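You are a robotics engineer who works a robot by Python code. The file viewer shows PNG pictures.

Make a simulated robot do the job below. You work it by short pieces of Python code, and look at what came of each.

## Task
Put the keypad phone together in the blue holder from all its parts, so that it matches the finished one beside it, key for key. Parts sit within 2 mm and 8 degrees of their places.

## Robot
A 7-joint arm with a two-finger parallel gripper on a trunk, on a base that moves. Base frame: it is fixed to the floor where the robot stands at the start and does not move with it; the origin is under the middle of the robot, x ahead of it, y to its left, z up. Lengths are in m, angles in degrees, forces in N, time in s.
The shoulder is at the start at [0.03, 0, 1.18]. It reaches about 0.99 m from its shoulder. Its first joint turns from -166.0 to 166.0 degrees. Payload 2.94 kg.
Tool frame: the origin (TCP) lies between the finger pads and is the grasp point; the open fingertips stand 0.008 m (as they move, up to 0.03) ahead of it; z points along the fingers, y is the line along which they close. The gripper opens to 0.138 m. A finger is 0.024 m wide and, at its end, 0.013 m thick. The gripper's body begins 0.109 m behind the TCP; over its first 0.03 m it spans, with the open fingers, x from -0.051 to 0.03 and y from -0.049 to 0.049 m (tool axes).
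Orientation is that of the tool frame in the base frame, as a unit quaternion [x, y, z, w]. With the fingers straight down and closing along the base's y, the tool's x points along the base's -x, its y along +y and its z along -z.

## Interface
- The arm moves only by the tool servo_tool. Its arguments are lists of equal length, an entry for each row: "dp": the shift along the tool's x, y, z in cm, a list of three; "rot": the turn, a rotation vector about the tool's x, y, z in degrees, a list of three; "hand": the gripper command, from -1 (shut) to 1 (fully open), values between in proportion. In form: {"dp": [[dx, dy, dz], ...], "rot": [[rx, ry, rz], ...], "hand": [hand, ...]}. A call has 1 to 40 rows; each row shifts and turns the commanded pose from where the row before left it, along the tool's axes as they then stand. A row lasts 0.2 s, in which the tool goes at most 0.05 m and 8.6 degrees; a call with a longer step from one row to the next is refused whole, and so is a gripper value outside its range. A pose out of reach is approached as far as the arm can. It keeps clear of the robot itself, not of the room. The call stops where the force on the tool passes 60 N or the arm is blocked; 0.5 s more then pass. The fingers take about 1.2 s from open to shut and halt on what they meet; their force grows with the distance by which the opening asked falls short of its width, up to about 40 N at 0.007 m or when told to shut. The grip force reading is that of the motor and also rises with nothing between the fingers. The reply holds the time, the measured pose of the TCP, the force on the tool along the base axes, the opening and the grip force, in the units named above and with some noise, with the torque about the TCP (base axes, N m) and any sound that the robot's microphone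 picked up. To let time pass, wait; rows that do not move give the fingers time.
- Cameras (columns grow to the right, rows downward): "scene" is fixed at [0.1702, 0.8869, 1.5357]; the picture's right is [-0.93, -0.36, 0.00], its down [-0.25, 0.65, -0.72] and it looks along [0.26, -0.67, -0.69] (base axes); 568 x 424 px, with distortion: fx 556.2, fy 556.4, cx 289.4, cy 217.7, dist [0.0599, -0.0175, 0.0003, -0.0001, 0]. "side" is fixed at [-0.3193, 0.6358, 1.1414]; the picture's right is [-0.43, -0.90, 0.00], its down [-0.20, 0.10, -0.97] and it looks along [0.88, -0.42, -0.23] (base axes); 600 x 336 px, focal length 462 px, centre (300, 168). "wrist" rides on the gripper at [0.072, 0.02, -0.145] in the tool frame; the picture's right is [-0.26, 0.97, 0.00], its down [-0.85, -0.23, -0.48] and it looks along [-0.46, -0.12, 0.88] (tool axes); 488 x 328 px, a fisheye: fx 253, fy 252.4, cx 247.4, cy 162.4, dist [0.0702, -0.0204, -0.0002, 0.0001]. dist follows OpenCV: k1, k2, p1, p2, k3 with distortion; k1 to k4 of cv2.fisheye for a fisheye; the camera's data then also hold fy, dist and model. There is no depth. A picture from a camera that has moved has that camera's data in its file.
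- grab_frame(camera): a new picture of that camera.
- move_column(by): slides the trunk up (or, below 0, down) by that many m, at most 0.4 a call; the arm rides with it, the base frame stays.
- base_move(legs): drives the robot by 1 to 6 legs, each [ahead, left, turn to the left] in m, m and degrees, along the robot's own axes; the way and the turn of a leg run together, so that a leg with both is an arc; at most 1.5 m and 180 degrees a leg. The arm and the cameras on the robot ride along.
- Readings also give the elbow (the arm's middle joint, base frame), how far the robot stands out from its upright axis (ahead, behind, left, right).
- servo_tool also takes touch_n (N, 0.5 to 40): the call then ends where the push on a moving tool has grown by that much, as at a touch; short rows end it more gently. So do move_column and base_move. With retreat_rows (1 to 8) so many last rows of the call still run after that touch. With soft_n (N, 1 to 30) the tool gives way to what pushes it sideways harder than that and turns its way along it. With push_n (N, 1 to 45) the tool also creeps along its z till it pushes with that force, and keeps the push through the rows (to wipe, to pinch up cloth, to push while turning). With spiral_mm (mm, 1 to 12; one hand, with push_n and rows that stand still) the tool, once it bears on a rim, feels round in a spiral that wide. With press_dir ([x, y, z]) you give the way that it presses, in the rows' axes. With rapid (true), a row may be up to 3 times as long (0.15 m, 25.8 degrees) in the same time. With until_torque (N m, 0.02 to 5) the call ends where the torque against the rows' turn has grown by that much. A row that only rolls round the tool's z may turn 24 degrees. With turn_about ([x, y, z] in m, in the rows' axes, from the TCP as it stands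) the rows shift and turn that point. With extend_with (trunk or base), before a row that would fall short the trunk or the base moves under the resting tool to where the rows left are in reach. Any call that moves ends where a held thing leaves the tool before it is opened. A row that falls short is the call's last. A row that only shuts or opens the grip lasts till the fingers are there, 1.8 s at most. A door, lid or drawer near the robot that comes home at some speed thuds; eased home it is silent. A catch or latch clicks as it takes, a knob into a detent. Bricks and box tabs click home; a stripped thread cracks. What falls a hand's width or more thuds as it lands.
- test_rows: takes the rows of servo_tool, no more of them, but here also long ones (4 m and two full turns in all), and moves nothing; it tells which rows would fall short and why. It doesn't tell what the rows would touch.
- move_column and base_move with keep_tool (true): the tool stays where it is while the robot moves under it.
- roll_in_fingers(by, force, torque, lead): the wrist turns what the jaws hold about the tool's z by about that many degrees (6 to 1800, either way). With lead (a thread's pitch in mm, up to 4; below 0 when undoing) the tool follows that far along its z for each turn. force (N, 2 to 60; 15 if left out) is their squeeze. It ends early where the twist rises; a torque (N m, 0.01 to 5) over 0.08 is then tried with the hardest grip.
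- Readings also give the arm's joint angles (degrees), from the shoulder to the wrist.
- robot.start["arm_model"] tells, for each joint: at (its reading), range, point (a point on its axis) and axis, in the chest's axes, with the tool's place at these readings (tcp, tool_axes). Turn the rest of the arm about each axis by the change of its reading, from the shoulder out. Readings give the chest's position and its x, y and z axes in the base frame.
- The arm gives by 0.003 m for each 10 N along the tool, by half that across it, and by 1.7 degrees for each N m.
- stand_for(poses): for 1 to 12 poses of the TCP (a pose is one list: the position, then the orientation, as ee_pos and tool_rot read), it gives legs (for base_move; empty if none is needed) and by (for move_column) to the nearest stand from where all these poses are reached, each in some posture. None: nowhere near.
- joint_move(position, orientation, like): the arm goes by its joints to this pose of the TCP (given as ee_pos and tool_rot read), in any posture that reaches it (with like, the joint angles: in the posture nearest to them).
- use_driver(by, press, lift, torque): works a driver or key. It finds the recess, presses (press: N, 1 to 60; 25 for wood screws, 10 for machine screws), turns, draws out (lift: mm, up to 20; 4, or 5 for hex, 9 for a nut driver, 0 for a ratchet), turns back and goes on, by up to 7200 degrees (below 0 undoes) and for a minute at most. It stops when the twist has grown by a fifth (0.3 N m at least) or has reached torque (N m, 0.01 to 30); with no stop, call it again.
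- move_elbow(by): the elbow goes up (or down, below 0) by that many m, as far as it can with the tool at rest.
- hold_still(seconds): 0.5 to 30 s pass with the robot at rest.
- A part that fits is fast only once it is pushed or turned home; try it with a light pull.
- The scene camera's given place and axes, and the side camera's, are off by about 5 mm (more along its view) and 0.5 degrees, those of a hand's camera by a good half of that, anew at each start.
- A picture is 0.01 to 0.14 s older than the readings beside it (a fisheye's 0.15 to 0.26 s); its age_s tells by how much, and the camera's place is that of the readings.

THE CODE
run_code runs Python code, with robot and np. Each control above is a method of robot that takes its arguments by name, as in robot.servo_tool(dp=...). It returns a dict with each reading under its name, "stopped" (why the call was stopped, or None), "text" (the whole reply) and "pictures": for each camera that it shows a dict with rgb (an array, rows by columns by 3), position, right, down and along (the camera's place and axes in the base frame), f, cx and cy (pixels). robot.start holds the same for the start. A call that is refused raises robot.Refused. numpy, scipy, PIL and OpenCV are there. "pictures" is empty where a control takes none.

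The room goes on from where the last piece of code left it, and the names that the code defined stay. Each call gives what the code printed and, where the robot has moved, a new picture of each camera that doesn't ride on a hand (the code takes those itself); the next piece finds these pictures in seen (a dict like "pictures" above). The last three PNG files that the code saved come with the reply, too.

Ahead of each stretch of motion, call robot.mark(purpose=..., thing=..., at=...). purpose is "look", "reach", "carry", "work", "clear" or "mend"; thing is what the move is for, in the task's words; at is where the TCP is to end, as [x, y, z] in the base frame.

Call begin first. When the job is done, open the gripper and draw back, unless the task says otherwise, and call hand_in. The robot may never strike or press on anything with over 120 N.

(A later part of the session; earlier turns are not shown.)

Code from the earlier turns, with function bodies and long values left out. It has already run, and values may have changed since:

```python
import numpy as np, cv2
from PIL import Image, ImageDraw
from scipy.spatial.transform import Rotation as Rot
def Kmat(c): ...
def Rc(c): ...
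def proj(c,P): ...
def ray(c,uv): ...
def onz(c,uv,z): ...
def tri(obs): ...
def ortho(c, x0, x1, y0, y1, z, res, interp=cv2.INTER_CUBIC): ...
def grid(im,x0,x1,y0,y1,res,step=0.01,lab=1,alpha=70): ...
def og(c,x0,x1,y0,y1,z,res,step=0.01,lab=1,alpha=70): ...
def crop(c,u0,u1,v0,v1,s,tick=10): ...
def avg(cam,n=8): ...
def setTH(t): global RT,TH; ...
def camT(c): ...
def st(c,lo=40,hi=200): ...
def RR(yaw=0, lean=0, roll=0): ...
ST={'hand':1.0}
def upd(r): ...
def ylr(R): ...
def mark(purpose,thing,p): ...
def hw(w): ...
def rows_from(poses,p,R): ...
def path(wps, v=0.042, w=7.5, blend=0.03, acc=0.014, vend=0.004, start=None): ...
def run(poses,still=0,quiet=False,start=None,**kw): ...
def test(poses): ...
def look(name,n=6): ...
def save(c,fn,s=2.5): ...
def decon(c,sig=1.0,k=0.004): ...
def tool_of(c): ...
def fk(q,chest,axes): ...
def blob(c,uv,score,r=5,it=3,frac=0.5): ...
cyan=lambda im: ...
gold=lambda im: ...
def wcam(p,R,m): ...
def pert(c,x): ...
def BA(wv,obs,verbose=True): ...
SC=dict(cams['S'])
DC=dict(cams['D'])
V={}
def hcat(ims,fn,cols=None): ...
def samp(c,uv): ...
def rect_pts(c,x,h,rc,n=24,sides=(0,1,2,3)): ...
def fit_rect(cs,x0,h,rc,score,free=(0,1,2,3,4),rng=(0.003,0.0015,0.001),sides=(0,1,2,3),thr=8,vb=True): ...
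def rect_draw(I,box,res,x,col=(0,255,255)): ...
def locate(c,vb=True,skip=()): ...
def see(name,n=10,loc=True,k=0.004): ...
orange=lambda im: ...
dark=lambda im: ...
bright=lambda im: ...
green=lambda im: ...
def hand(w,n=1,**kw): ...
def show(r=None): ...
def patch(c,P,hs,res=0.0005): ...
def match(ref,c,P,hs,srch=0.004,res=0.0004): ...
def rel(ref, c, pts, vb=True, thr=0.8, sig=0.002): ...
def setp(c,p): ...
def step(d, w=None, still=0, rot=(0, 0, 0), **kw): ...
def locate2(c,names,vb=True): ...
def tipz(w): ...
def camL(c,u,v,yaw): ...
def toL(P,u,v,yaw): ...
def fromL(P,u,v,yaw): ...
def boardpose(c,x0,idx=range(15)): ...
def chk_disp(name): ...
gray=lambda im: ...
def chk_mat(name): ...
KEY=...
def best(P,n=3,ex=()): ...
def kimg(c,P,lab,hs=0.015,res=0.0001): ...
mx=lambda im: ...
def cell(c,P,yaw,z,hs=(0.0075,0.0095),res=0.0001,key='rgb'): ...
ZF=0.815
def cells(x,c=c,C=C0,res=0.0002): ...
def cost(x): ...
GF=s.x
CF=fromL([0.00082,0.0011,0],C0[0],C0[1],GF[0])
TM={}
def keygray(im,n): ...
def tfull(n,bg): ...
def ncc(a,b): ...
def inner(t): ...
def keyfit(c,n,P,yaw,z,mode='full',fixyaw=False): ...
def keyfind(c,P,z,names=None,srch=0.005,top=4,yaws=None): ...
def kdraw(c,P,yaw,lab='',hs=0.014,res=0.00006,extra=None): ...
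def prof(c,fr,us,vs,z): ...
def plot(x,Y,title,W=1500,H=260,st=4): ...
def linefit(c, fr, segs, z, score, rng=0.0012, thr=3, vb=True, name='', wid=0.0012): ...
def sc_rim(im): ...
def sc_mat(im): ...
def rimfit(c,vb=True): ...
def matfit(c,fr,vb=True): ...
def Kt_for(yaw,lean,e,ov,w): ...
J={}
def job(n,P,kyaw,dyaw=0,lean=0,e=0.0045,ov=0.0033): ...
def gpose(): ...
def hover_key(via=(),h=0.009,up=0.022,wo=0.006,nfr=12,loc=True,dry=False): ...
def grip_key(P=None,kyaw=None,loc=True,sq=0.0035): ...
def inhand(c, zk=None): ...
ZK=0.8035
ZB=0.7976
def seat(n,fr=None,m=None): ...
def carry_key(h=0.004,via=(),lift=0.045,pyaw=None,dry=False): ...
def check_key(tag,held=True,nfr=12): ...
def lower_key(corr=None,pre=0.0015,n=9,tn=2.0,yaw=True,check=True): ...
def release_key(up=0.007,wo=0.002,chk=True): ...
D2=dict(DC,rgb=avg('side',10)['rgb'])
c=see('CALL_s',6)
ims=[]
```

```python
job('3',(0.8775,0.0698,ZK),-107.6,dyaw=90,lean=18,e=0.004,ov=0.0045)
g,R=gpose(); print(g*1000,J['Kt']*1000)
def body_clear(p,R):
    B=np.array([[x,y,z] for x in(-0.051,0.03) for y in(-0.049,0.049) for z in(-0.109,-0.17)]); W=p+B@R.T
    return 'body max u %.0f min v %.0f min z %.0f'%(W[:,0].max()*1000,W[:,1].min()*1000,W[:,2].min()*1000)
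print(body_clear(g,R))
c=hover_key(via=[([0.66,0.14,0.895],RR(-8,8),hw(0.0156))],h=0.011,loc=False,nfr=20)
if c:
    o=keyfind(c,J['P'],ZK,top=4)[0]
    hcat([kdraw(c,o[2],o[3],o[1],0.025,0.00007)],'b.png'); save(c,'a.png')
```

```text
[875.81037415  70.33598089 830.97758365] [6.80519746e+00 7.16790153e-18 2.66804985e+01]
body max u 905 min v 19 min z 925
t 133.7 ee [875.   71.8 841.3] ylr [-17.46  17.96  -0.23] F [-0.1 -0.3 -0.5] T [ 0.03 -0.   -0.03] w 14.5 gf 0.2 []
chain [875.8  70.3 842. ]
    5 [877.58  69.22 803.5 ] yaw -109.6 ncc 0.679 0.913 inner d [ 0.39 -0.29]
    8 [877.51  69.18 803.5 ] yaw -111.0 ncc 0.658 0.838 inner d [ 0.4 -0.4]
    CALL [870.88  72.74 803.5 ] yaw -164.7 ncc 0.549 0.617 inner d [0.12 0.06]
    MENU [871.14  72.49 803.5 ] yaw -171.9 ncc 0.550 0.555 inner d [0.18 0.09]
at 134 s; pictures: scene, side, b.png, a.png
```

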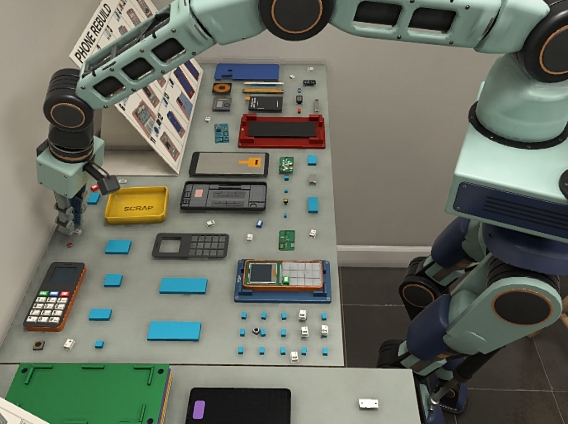

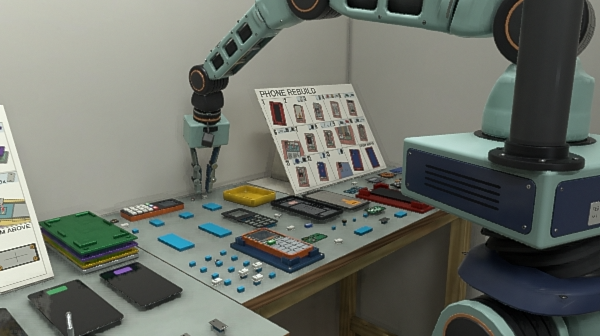

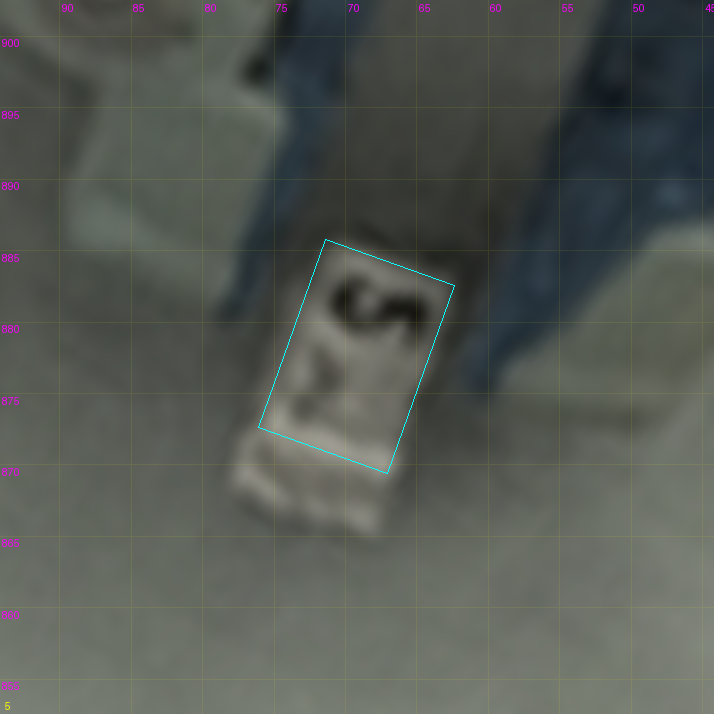

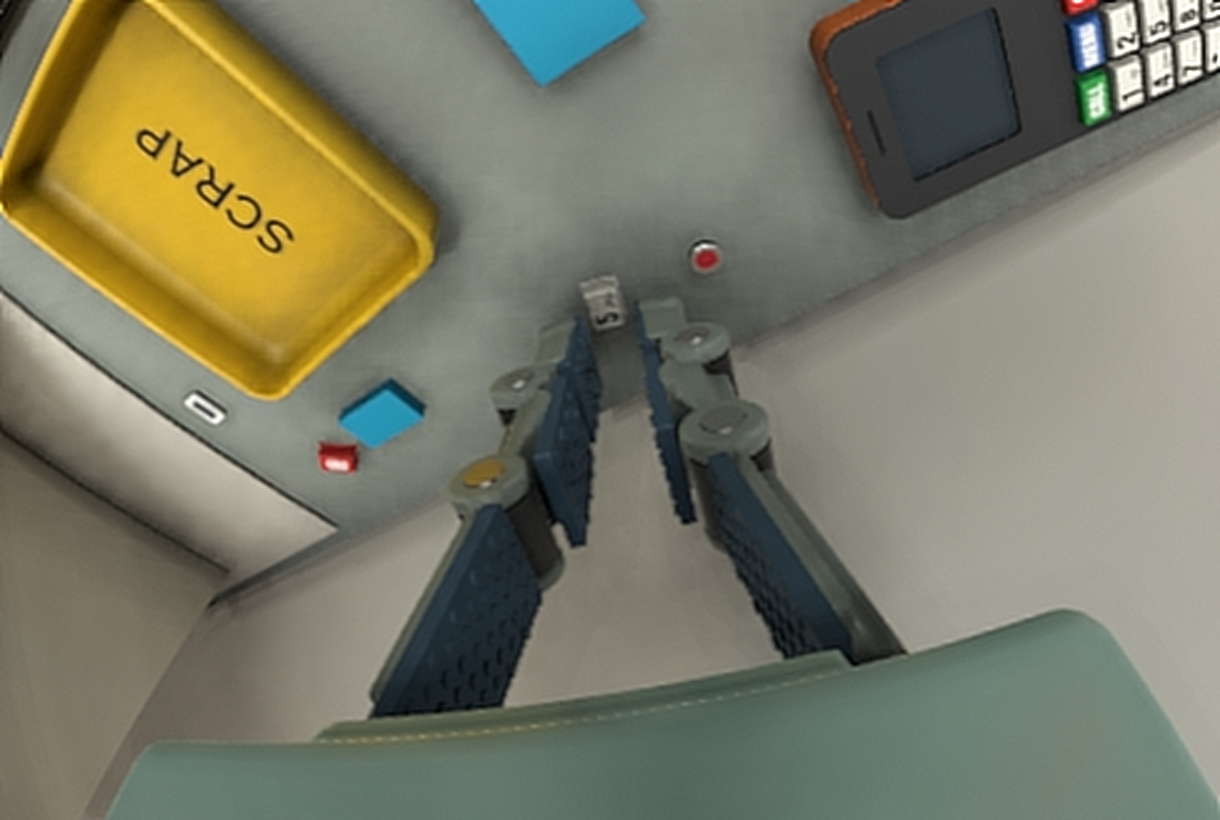

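```python
def grip_touch(P,kyaw,rise=0.0024,sq=0.0035,margin=0.0035):
    J['P']=np.array(P,float); J['kyaw']=kyaw; J['Kt']=Kt_for(kyaw+J['dyaw'],J['lean'],J['e'],0.006-rise,J['w'])
    g,R=gpose(); p=ST['p'].copy(); R1=ST['R']; h=ST['hand']; g2=g+[0,0,margin-rise]
    rv=Rot.from_matrix(R1.T@R).as_rotvec(); n=max(3,int(np.ceil(np.degrees(np.linalg.norm(rv))/5))+1); ps=[]
    for k in range(1,n+1):
        a=min(1,k/(n-1)); b=[0.25,0.65,1][k-1] if n==3 else (k/n)**2
        ps.append((np.r_[p[:2]+(g2-p)[:2]*a,p[2]+(g2-p)[2]*b],R1@Rot.from_rotvec(rv*a).as_matrix(),h))
    run(ps,quiet=True)
    r=step([[0,0,-0.001]]*10,touch_n=2)
    ct=see(J['n']+'_t',8,loc=False); w0=ct['w']
    # tool height from the touch
    R=ct['tR']; cz=(R@np.array([0.012,0,tipz(w0)]))[2]; p=ct['tp'].copy(); p[2]=ZB-cz; print('touch: ee z %.1f model z %.1f'%(ct['ee'][2]*1000,p[2]*1000)); setp(ct,p)
    Q,y,s=keyfit(ct,J['n'],p+R@J['Kt'],kyaw,ZK); Q,_,s2=keyfit(ct,J['n'],Q,y,ZK,'inner',True)
    d=Q-R@J['Kt']-p; print('remaining',(d*1000).round(2),'yaw',round(y,1),'ncc %.2f %.2f'%(s,s2))
    d[:2]=np.clip(d[:2],-0.002,0.002); step([d],still=1)
    hand(J['w']-sq); step([0,0,0],still=1)
    c=see(J['n']+'_g',12,loc=False); setp(c,p+d); ST['p']=p+d
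    return c
job('5',(0.8778,0.0691,ZK),-108,dyaw=90,lean=18,e=0.0045)
mark('reach','key 5',gpose()[0])
c=grip_touch(J['P'],-108,rise=0.0016)
K,Q,yaw=inhand(c,ZK)
hcat([kdraw(V['5_t'],Q,yaw,'',0.02,0.00006),kdraw(c,Q,yaw,'',0.02,0.00006)],'b.png')
p=rel(V['5_t'],c,[(0.877,0.107,0.8,0.007,0.007),(0.871,-0.021,0.804,0.013,0.018),(0.79,0.0,0.80,0.035,0.012),(0.866,0.18,0.811,0.025,0.025),(0.879,-0.052,0.803,0.008,0.008)]); print((p-c['tp'])*1000)
```

```text
t 136.0 ee [876.1  69.9 830.3] ylr [-18.01  18.2    0.31] F [0.2 0.5 0.3] T [0.01 0.02 0.  ] w 14.5 gf 0.1 ['stopped in row 5: the force on the tool changed by as much as was asked; the commanded pose now lies on the ro']
touch: ee z 830.3 model z 829.9
remaining [-1.15  0.19  1.12] yaw -108.0 ncc 0.65 0.93
t 136.6 ee [874.7  70.7 832. ] ylr [-18.01  18.2    0.31] F [ 0.2 -0.5  0.5] T [0.03 0.01 0.01] w 14.5 gf 0.0 []
t 137.4 ee [874.8  70.8 832.1] ylr [-18.01  18.2    0.31] F [-0.1 -0.1  0.1] T [0.02 0.   0.  ] w 9.9 gf 23.0 []
t 137.9 ee [874.7  70.8 832.1] ylr [-18.01  18.2    0.31] F [ 0.1 -0.4 -0.1] T [0.02 0.02 0.01] w 9.9 gf 26.6 []
in hand [ 5.62 -0.16 27.17] planned [ 6.36  0.   26.93] full-fit d [-1.04  0.13] dyaw -1.8 ncc 0.30 0.89
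rel n 4 tool [874.09  69.57 831.08] -ee [-0.57 -1.26 -1.02] res [0.26 0.05 0.07 0.09]
[-0.87622787 -0.48165179  0.00977961]
at 138 s; pictures: scene, side, b.png
```

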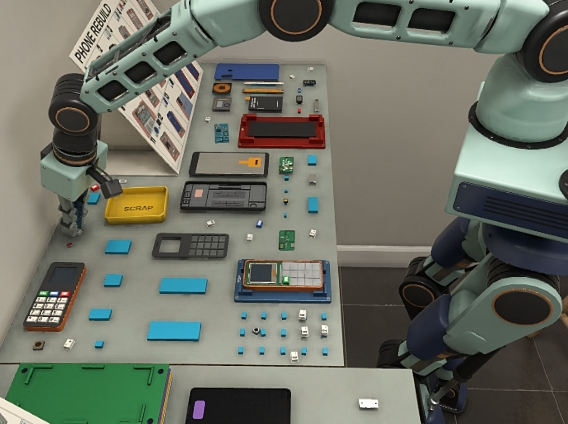

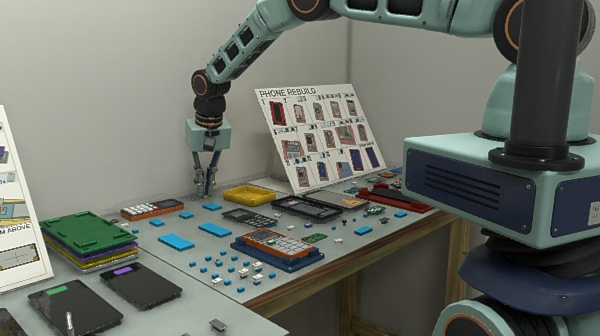

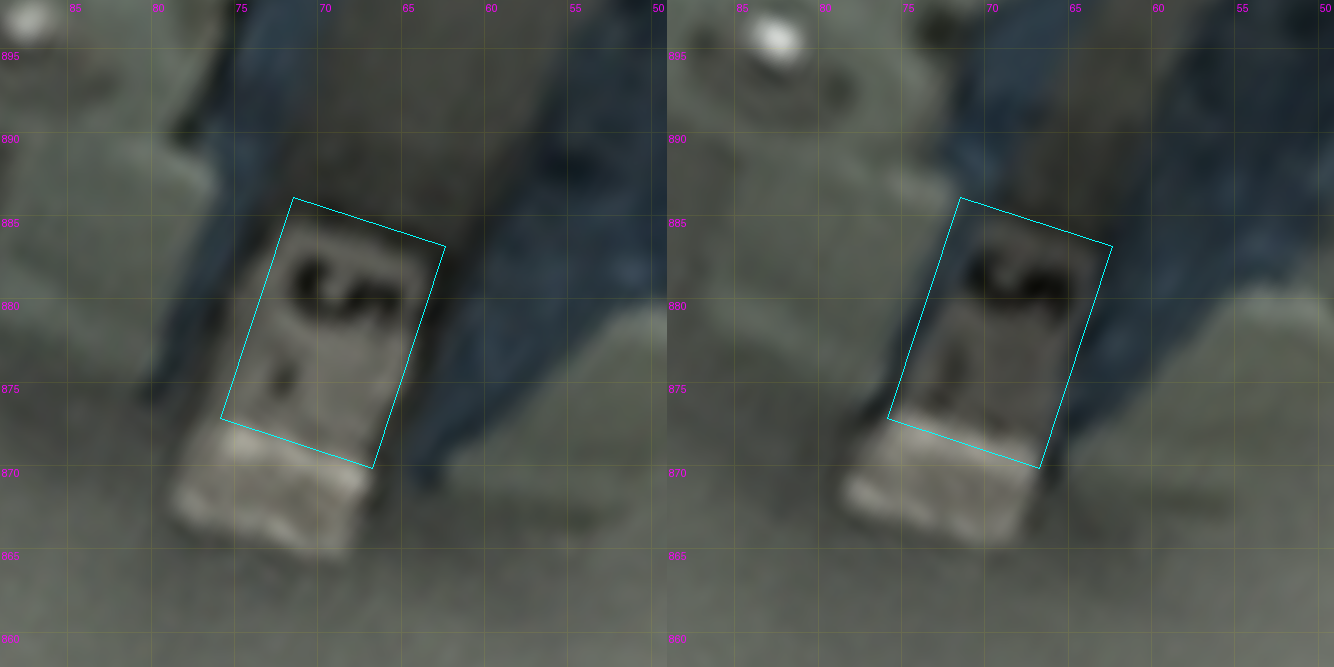

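```python
J['Kt']=K
ims=[]
for k in ('5_h','5_t','5_g'):
    o=keyfind(V[k],(0.879,-0.052),ZK,names=['END'],top=1)[0]
    for y in (o[3],):
        a=keyfit(V[k],'END',o[2],y,ZK,'inner',True); b=keyfit(V[k],'END',o[2],y+180,ZK,'inner',True); print(k,round(y,1),round(a[2],3),round(b[2],3))
    ims.append(Image.fromarray(np.clip(cell(V[k],o[2],-55,ZK,hs=(0.012,0.014),res=0.00008),0,255).astype(np.uint8)))
ims.append(Image.fromarray(np.clip(cell(V['ph0'],fromL([2*GF[1]*1e-3,-GF[2]*1e-3,0],CF[0],CF[1],GF[0]),GF[0],ZF,hs=(0.012,0.014),res=0.00008),0,255).astype(np.uint8)))
hcat(ims,'c.png')
c=carry_key(via=[([0.76,0.10,0.895],RR(5,18))],lift=0.04)
if c: save(c,'a.png')
```

```text
Traceback (most recent call last):
  File "code76", line 5, in <module>
    o=keyfind(V[k],(0.879,-0.052),ZK,names=['END'],top=1)[0]
              ~^^^
KeyError: '5_h'
at 138 s; pictures: none, as the robot has not moved
```

```python
V['5_h']=V.pop('3_h')
ims=[]
for k in ('5_h','5_t','5_g'):
    o=keyfind(V[k],(0.879,-0.052),ZK,names=['END'],top=1)[0]
    for y in (o[3],):
        a=keyfit(V[k],'END',o[2],y,ZK,'inner',True); b=keyfit(V[k],'END',o[2],y+180,ZK,'inner',True); print(k,round(y,1),round(a[2],3),round(b[2],3))
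    ims.append(Image.fromarray(np.clip(cell(V[k],o[2],-55,ZK,hs=(0.012,0.014),res=0.00008),0,255).astype(np.uint8)))
ims.append(Image.fromarray(np.clip(cell(V['ph0'],fromL([2*GF[1]*1e-3,-GF[2]*1e-3,0],CF[0],CF[1],GF[0]),GF[0],ZF,hs=(0.012,0.014),res=0.00008),0,255).astype(np.uint8)))
hcat(ims,'c.png')
c=carry_key(via=[([0.76,0.10,0.895],RR(5,18))],lift=0.04)
if c: save(c,'a.png')
```

```text
END [878.5  -55.18 803.5 ] yaw -49.6 ncc 0.738 0.920 inner d [-0.11 -0.18]
5_h -49.6 0.92 0.888
    END [877.2  -53.27 803.5 ] yaw -39.6 ncc 0.761 0.946 inner d [-0.08 -0.2 ]
5_t -39.6 0.946 0.918
    END [878.14 -52.96 803.5 ] yaw -38.8 ncc 0.761 0.946 inner d [-0.08 -0.18]
5_g -38.8 0.946 0.921
t 142.4 ee [462.6 174.4 858.9] ylr [90.29 18.07  0.18] F [ 0.1 -0.1 -0.3] T [-0.01 -0.02  0.02] w 9.9 gf 26.0 []
locate n 5 tool [464.48 173.24 858.25] -ee [ 1.88 -1.13 -0.65] ylr [90.33 17.99  0.15] medres 0.11
rim [4.938e+02 1.787e+02 4.400e-01] n [(10, 0.1), (16, 0.17)]
mat [ 4.6382e+02  1.7832e+02 -1.6000e-01] n [(7, 0.25), (3, 0.09)]
   mat in rim [-29.98  -0.16] -0.6
in hand [ 5.93 -0.19 27.07] planned [ 5.62 -0.16 27.17] full-fit d [-0.03  0.09] dyaw 0.3 ncc 0.45 0.75
   key - seat (by mat) [ 0.77 -2.36  4.97] (by rim) [ 0.68 -2.11  4.97] yaw 0.49
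at 142 s; pictures: scene, side, c.png, b.png, a.png
```

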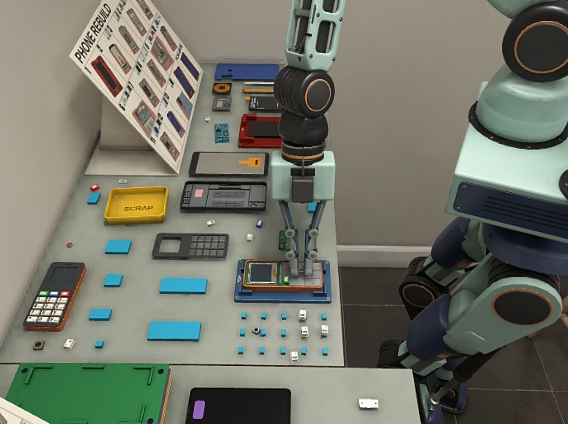

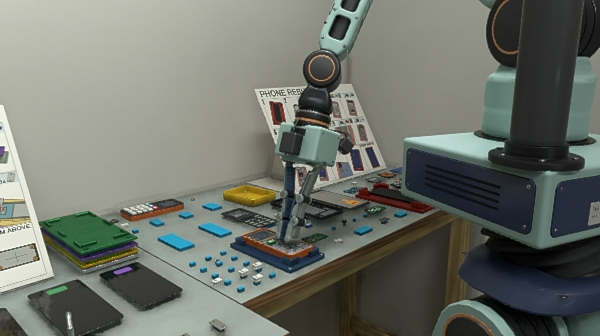

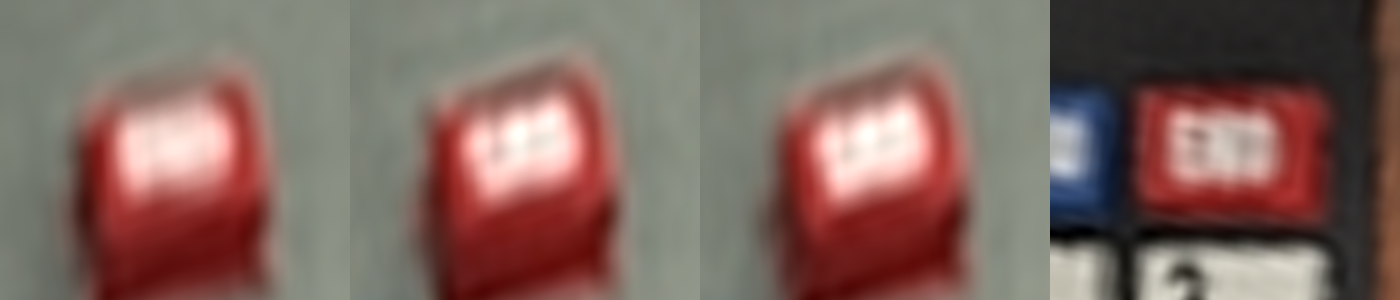

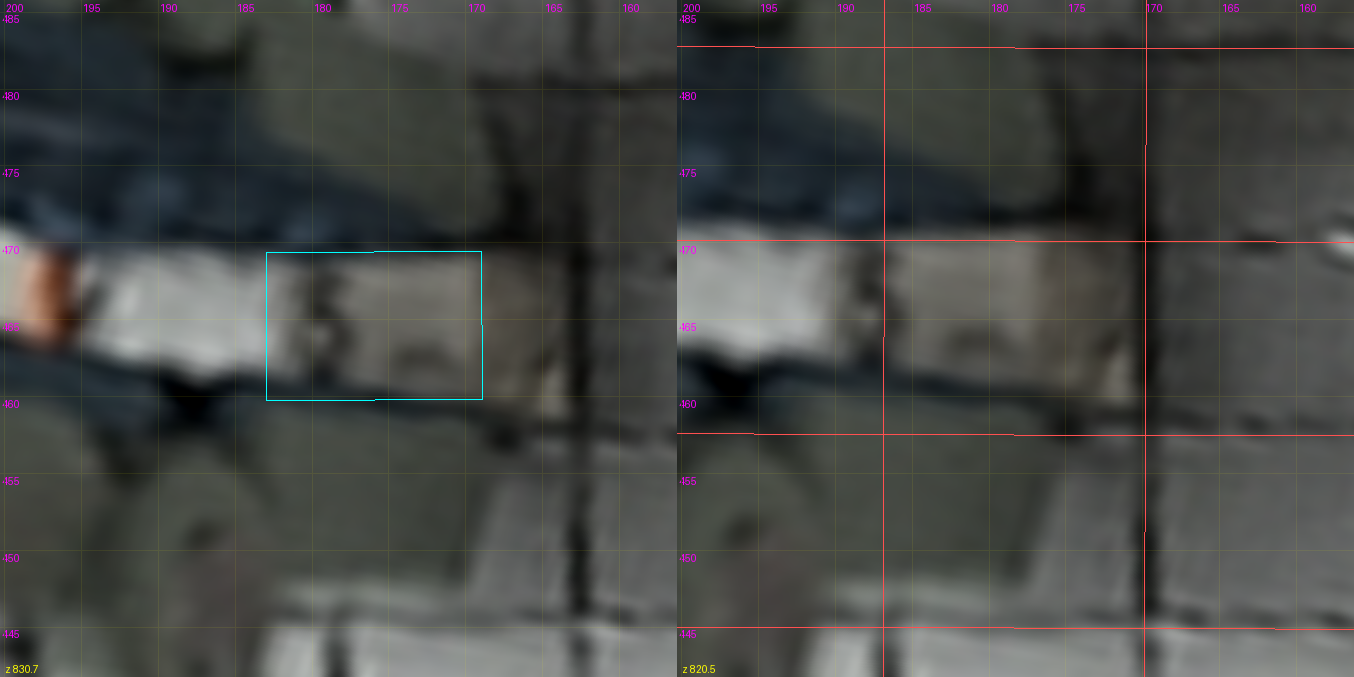

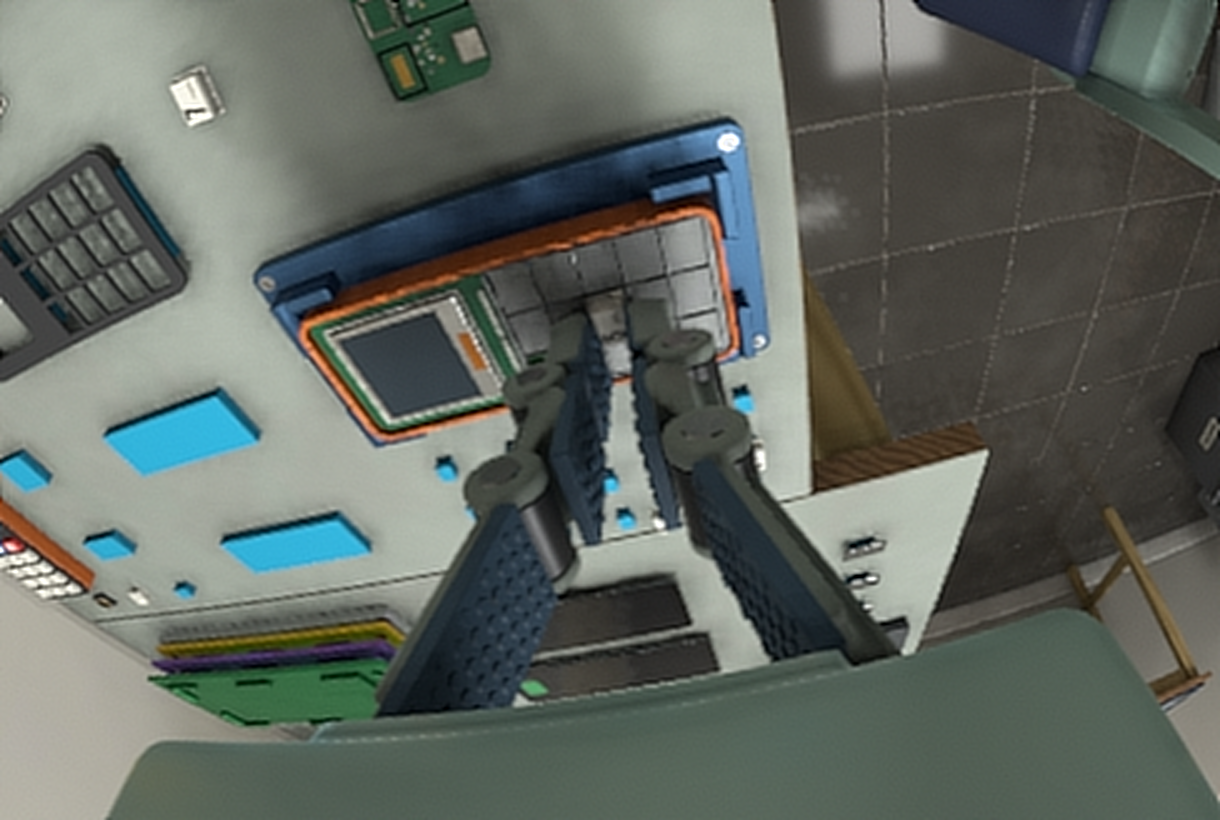

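```python
c=lower_key(corr=(-0.0007,0.0024,0),yaw=False)
S2=dict(SC,rgb=avg('scene',10)['rgb']); crop(S2,280,325,255,295,20).save('c.png')
```

```text
t 143.2 ee [463.  179.5 858.1] ylr [90.29 18.07  0.18] F [ 0.3 -0.2 -0.8] T [-0.04  0.04 -0.02] w 9.9 gf 26.4 []
t 145.0 ee [462.7 178.9 854.4] ylr [90.29 18.07  0.18] F [-0.6  1.2  0.5] T [ 0.05 -0.02 -0.05] w 9.9 gf 25.9 ['stopped in row 7: the force on the tool changed by as much as was asked; the commanded pose now lies on the ro']
locate n 5 tool [464.36 176.59 853.23] -ee [ 1.66 -2.33 -1.17] ylr [9.038e+01 1.812e+01 6.000e-02] medres 0.1
rim [493.41 178.39   0.63] n [(10, 0.44), (15, 0.13)]
mat [4.6410e+02 1.7813e+02 1.6000e-01] n [(7, 0.33), (3, 0.03)]
   mat in rim [-29.31   0.06] -0.47
in hand [ 5.9  -0.2  27.08] planned [ 5.62 -0.16 27.17] full-fit d [-0.09 -0.02] dyaw 0.9 ncc 0.56 0.76
   key - seat (by mat) [ 0.41  1.28 -0.05] (by rim) [ 0.99  1.75 -0.05] yaw 0.22
at 145 s; pictures: scene, side, b.png, c.png
```

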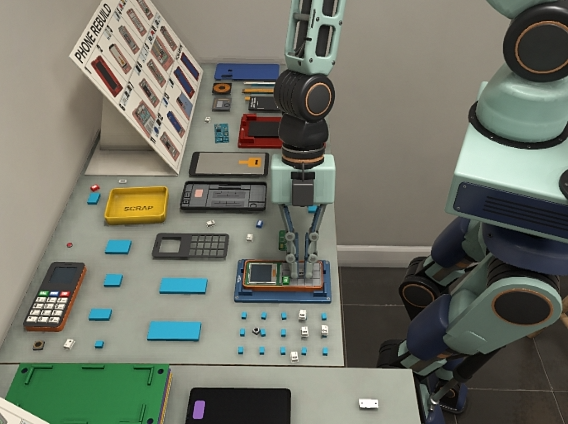

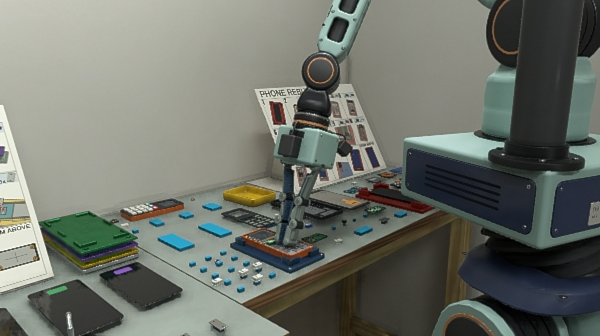

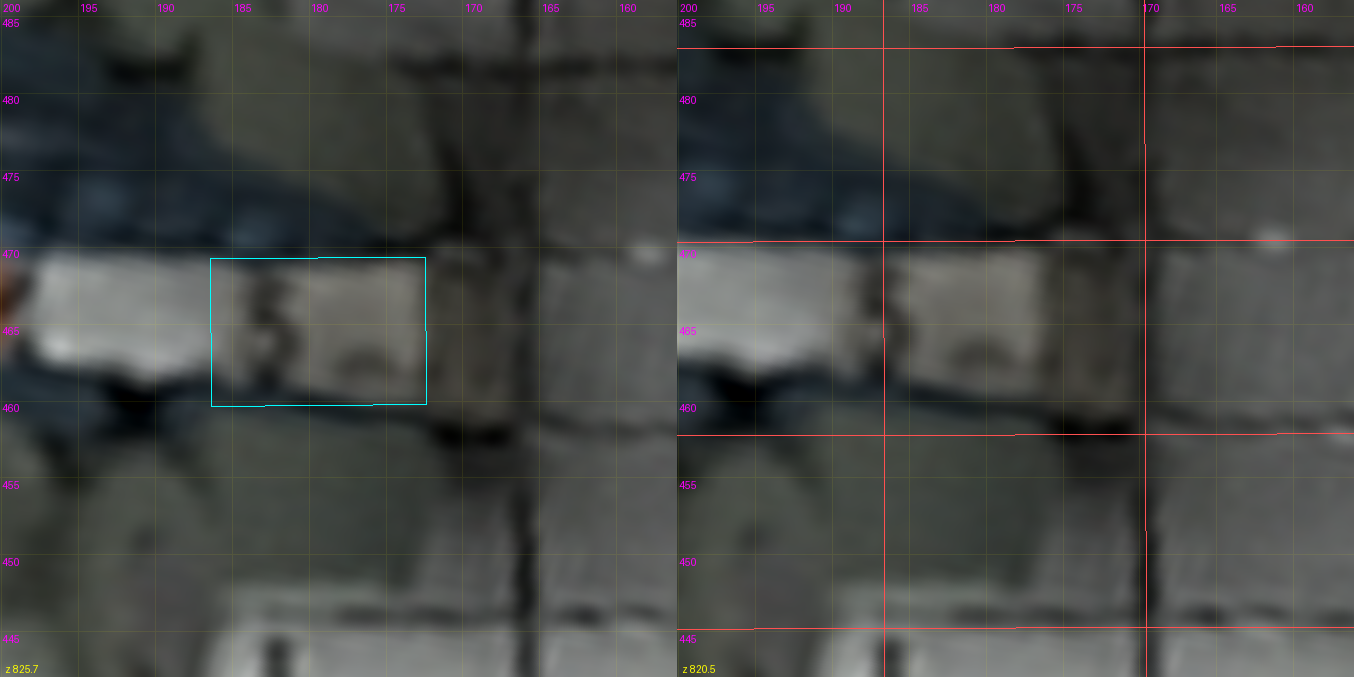

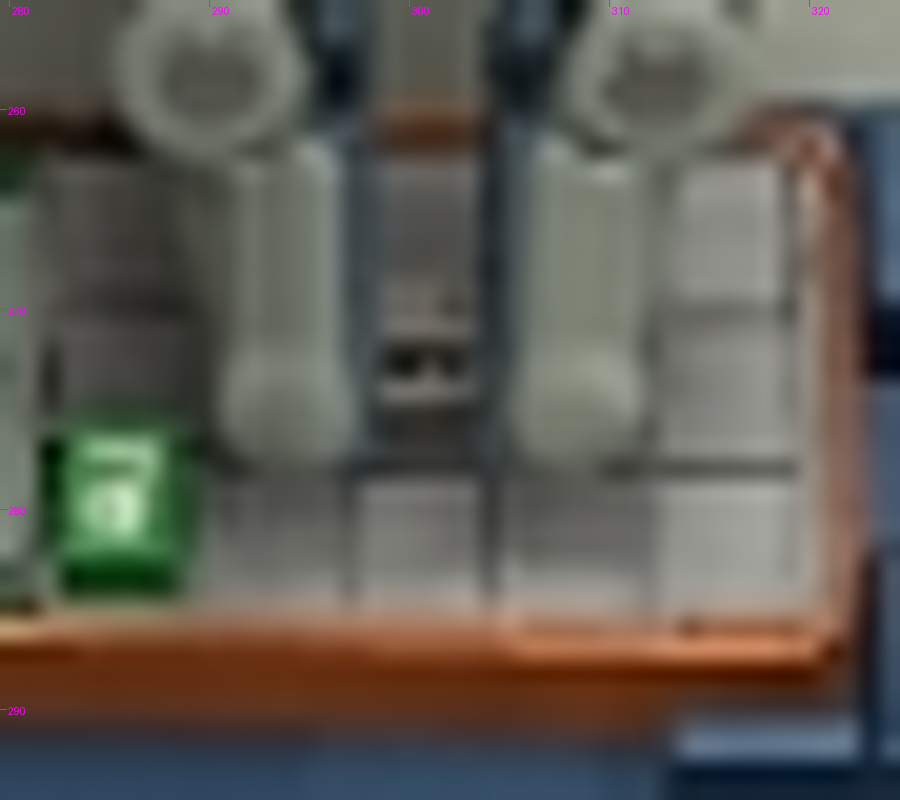

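```python
c=V['5_d']; S2=dict(SC,rgb=avg('scene',24)['rgb'])
vs=np.arange(0.145,0.215,0.0001)
def vprof(c,u0,u1,z): return prof(c,(0,0,0),np.arange(u0,u1,0.0003),vs,z).mean(0)
hcat([plot(vs*1000,vprof(S2,0.461,0.467,0.8255),'scene key z825.5',st=2),plot(vs*1000,vprof(c,0.462,0.467,0.8255),'wrist key z825.5',st=2),plot(vs*1000,vprof(S2,0.435,0.443,0.8207),'scene row4 z820.7',st=2),plot(vs*1000,vprof(c,0.435,0.443,0.8207),'wrist row4 z820.7',st=2)],'a.png',1)
```

```text
at 145 s; pictures: a.png
```

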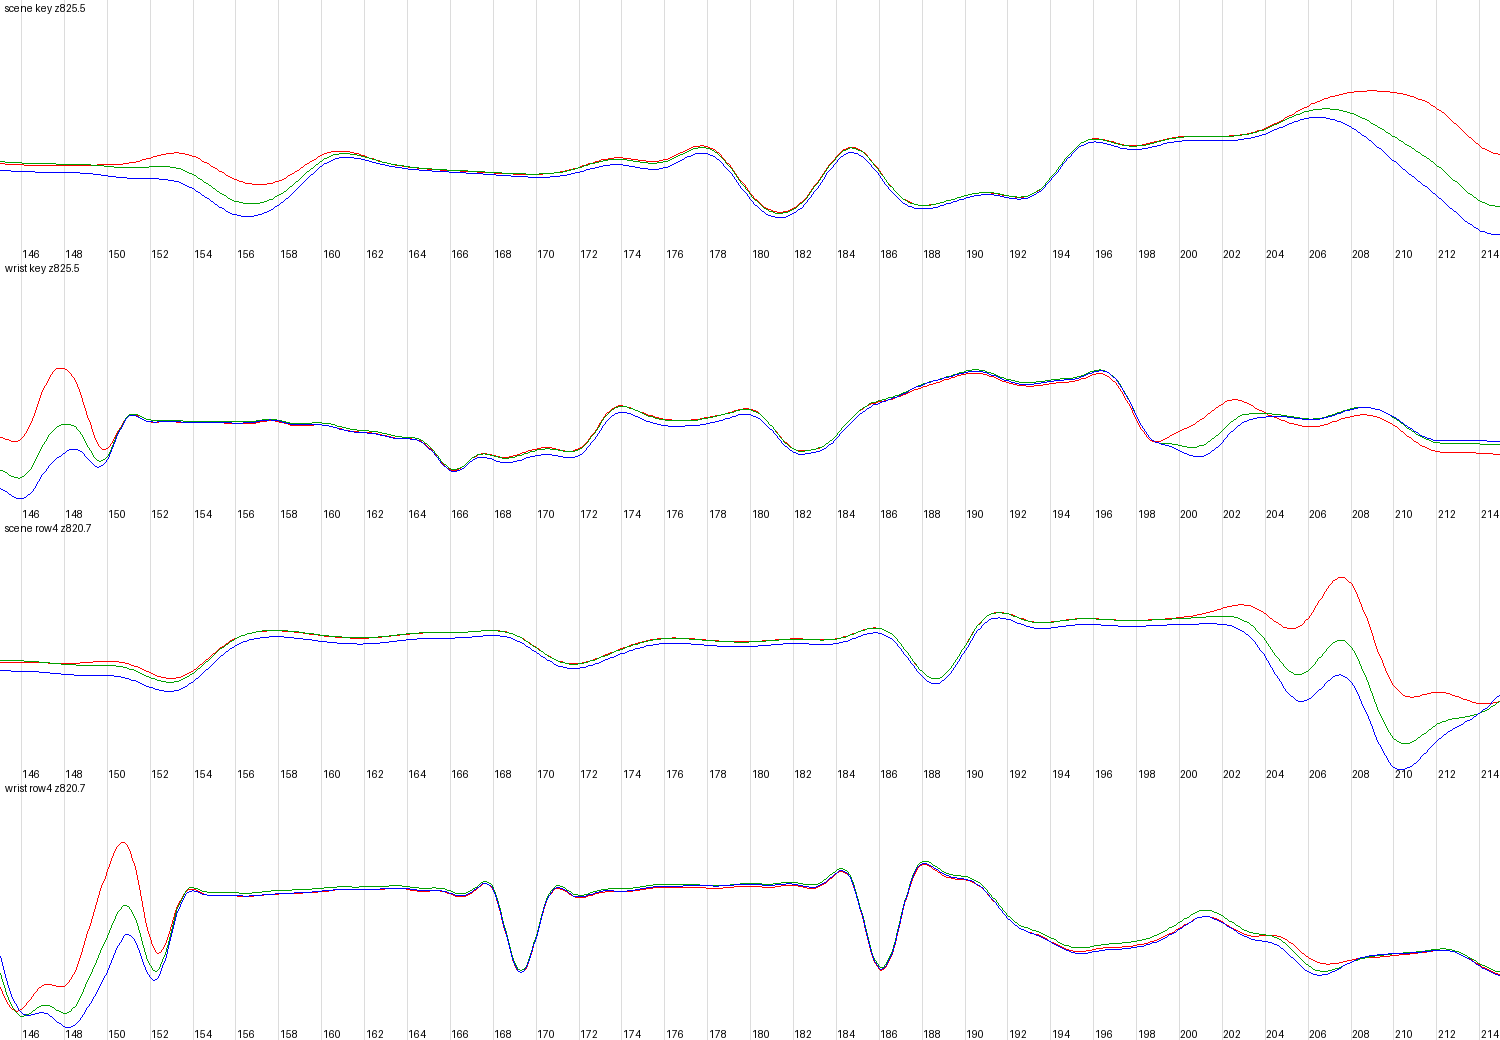

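```python
c=release_key(up=0.010)
S2=dict(SC,rgb=avg('scene',16)['rgb']); D2=dict(DC,rgb=avg('side',10)['rgb'])
hcat([crop(S2,280,325,255,295,16),crop(D2,265,315,225,265,16)],'c.png')
```

```text
t 145.6 ee [462.7 178.9 854.4] ylr [90.29 18.07  0.18] F [-0.2  0.3 -0.2] T [-0.01  0.04  0.  ] w 11.5 gf 0.0 []
t 146.7 ee [462.9 178.4 864.8] ylr [90.29 18.07  0.18] F [ 0.1 -0.2  0.1] T [-0.   -0.03  0.02] w 11.5 gf 0.1 []
locate n 5 tool [464.16 176.   863.81] -ee [ 1.23 -2.41 -0.99] ylr [90.31 18.06  0.14] medres 0.07
rim [4.9394e+02 1.7847e+02 3.8000e-01] n [(9, 0.15), (18, 0.2)]
mat [4.6396e+02 1.7833e+02 1.9000e-01] n [(8, 0.18), (3, 0.03)]
   mat in rim [-29.98   0.06] -0.19
   ncc 0.68 0.86
   key - seat (by mat) [0.14 0.69 0.  ] (by rim) [0.06 1.15 0.  ] yaw -0.53
at 147 s; pictures: scene, side, b.png, c.png
```

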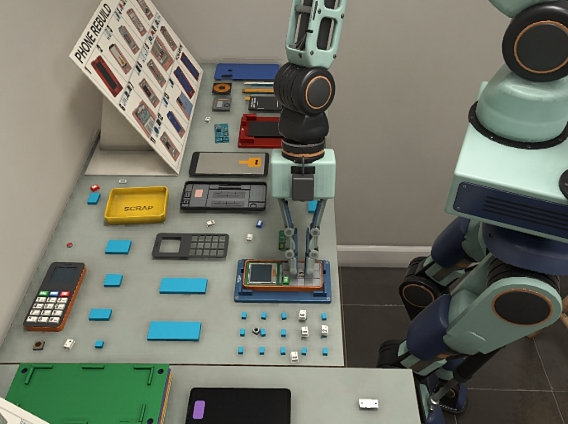

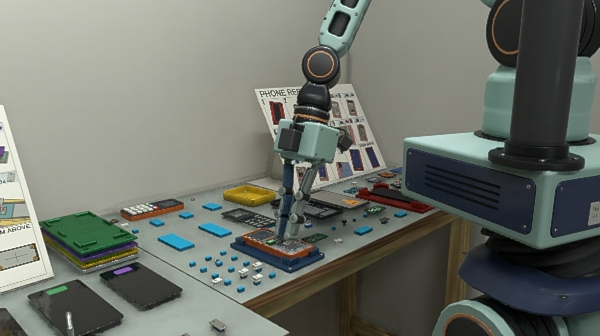

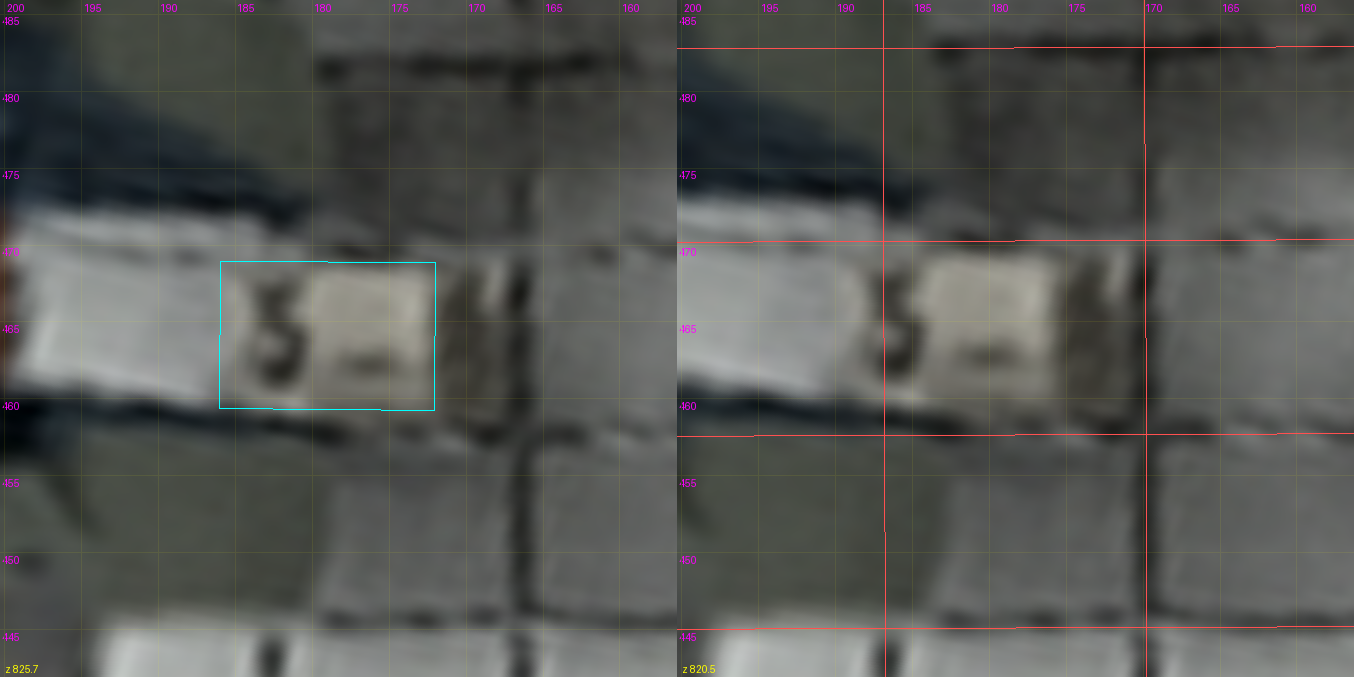

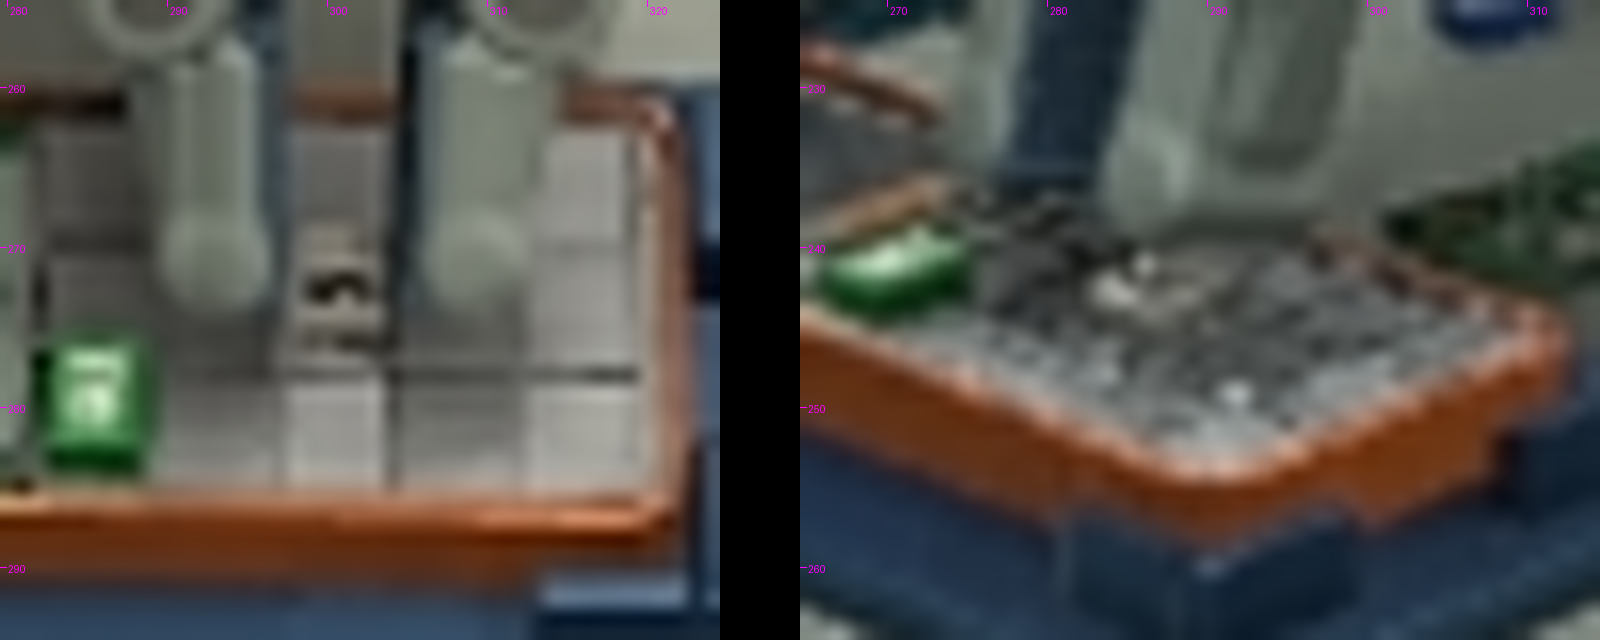

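```python
job('END',(0.8780,-0.0535,ZK),-43,dyaw=0,lean=26,e=0.0035,ov=0.0046)
g,R=gpose(); print(body_clear(g,R))
c=hover_key(via=[([0.72,0.05,0.895],RR(-25,24),hw(0.020))],h=0.011,up=0.016,loc=False,nfr=30)
if c:
    o=keyfind(c,J['P'],ZK,names=['END'],top=1)[0]
    for y in (o[3],o[3]+180): print(y,keyfit(c,'END',o[2],y,ZK,'inner',True))
    im=lambda c,P,y,z: Image.fromarray(np.clip(cell(c,P,y,z,hs=(0.010,0.012),res=0.00005),0,255).astype(np.uint8))
    hcat([kdraw(c,o[2],o[3],o[1],0.025,0.0001),im(c,o[2],o[3],ZK),Image.fromarray(np.clip(cv2.resize(TM['END'],None,fx=4,fy=4,interpolation=cv2.INTER_CUBIC),0,255).astype(np.uint8))],'b.png'); save(c,'a.png')
```

```text
body max u 906 min v -84 min z 916
t 152.2 ee [870.3 -48.7 844.6] ylr [-43.12  25.96  -0.09] F [-0.1  0.   0.1] T [ 0.02 -0.01  0.01] w 20.3 gf 0.0 []
chain [873.7 -49.5 842.2]
    END [876.63 -56.36 803.5 ] yaw -42.4 ncc 0.830 0.958 inner d [-0.03 -0.09]
-42.40458918031725 (array([ 0.87659633, -0.05644738,  0.8035    ]), np.float64(-42.40458918031725), np.float64(0.9583117365837097))
137.59541081968274 (array([ 0.87722338, -0.05633921,  0.8035    ]), np.float64(137.59541081968274), np.float64(0.9312149882316589))
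at 152 s; pictures: scene, side, b.png, a.png
```

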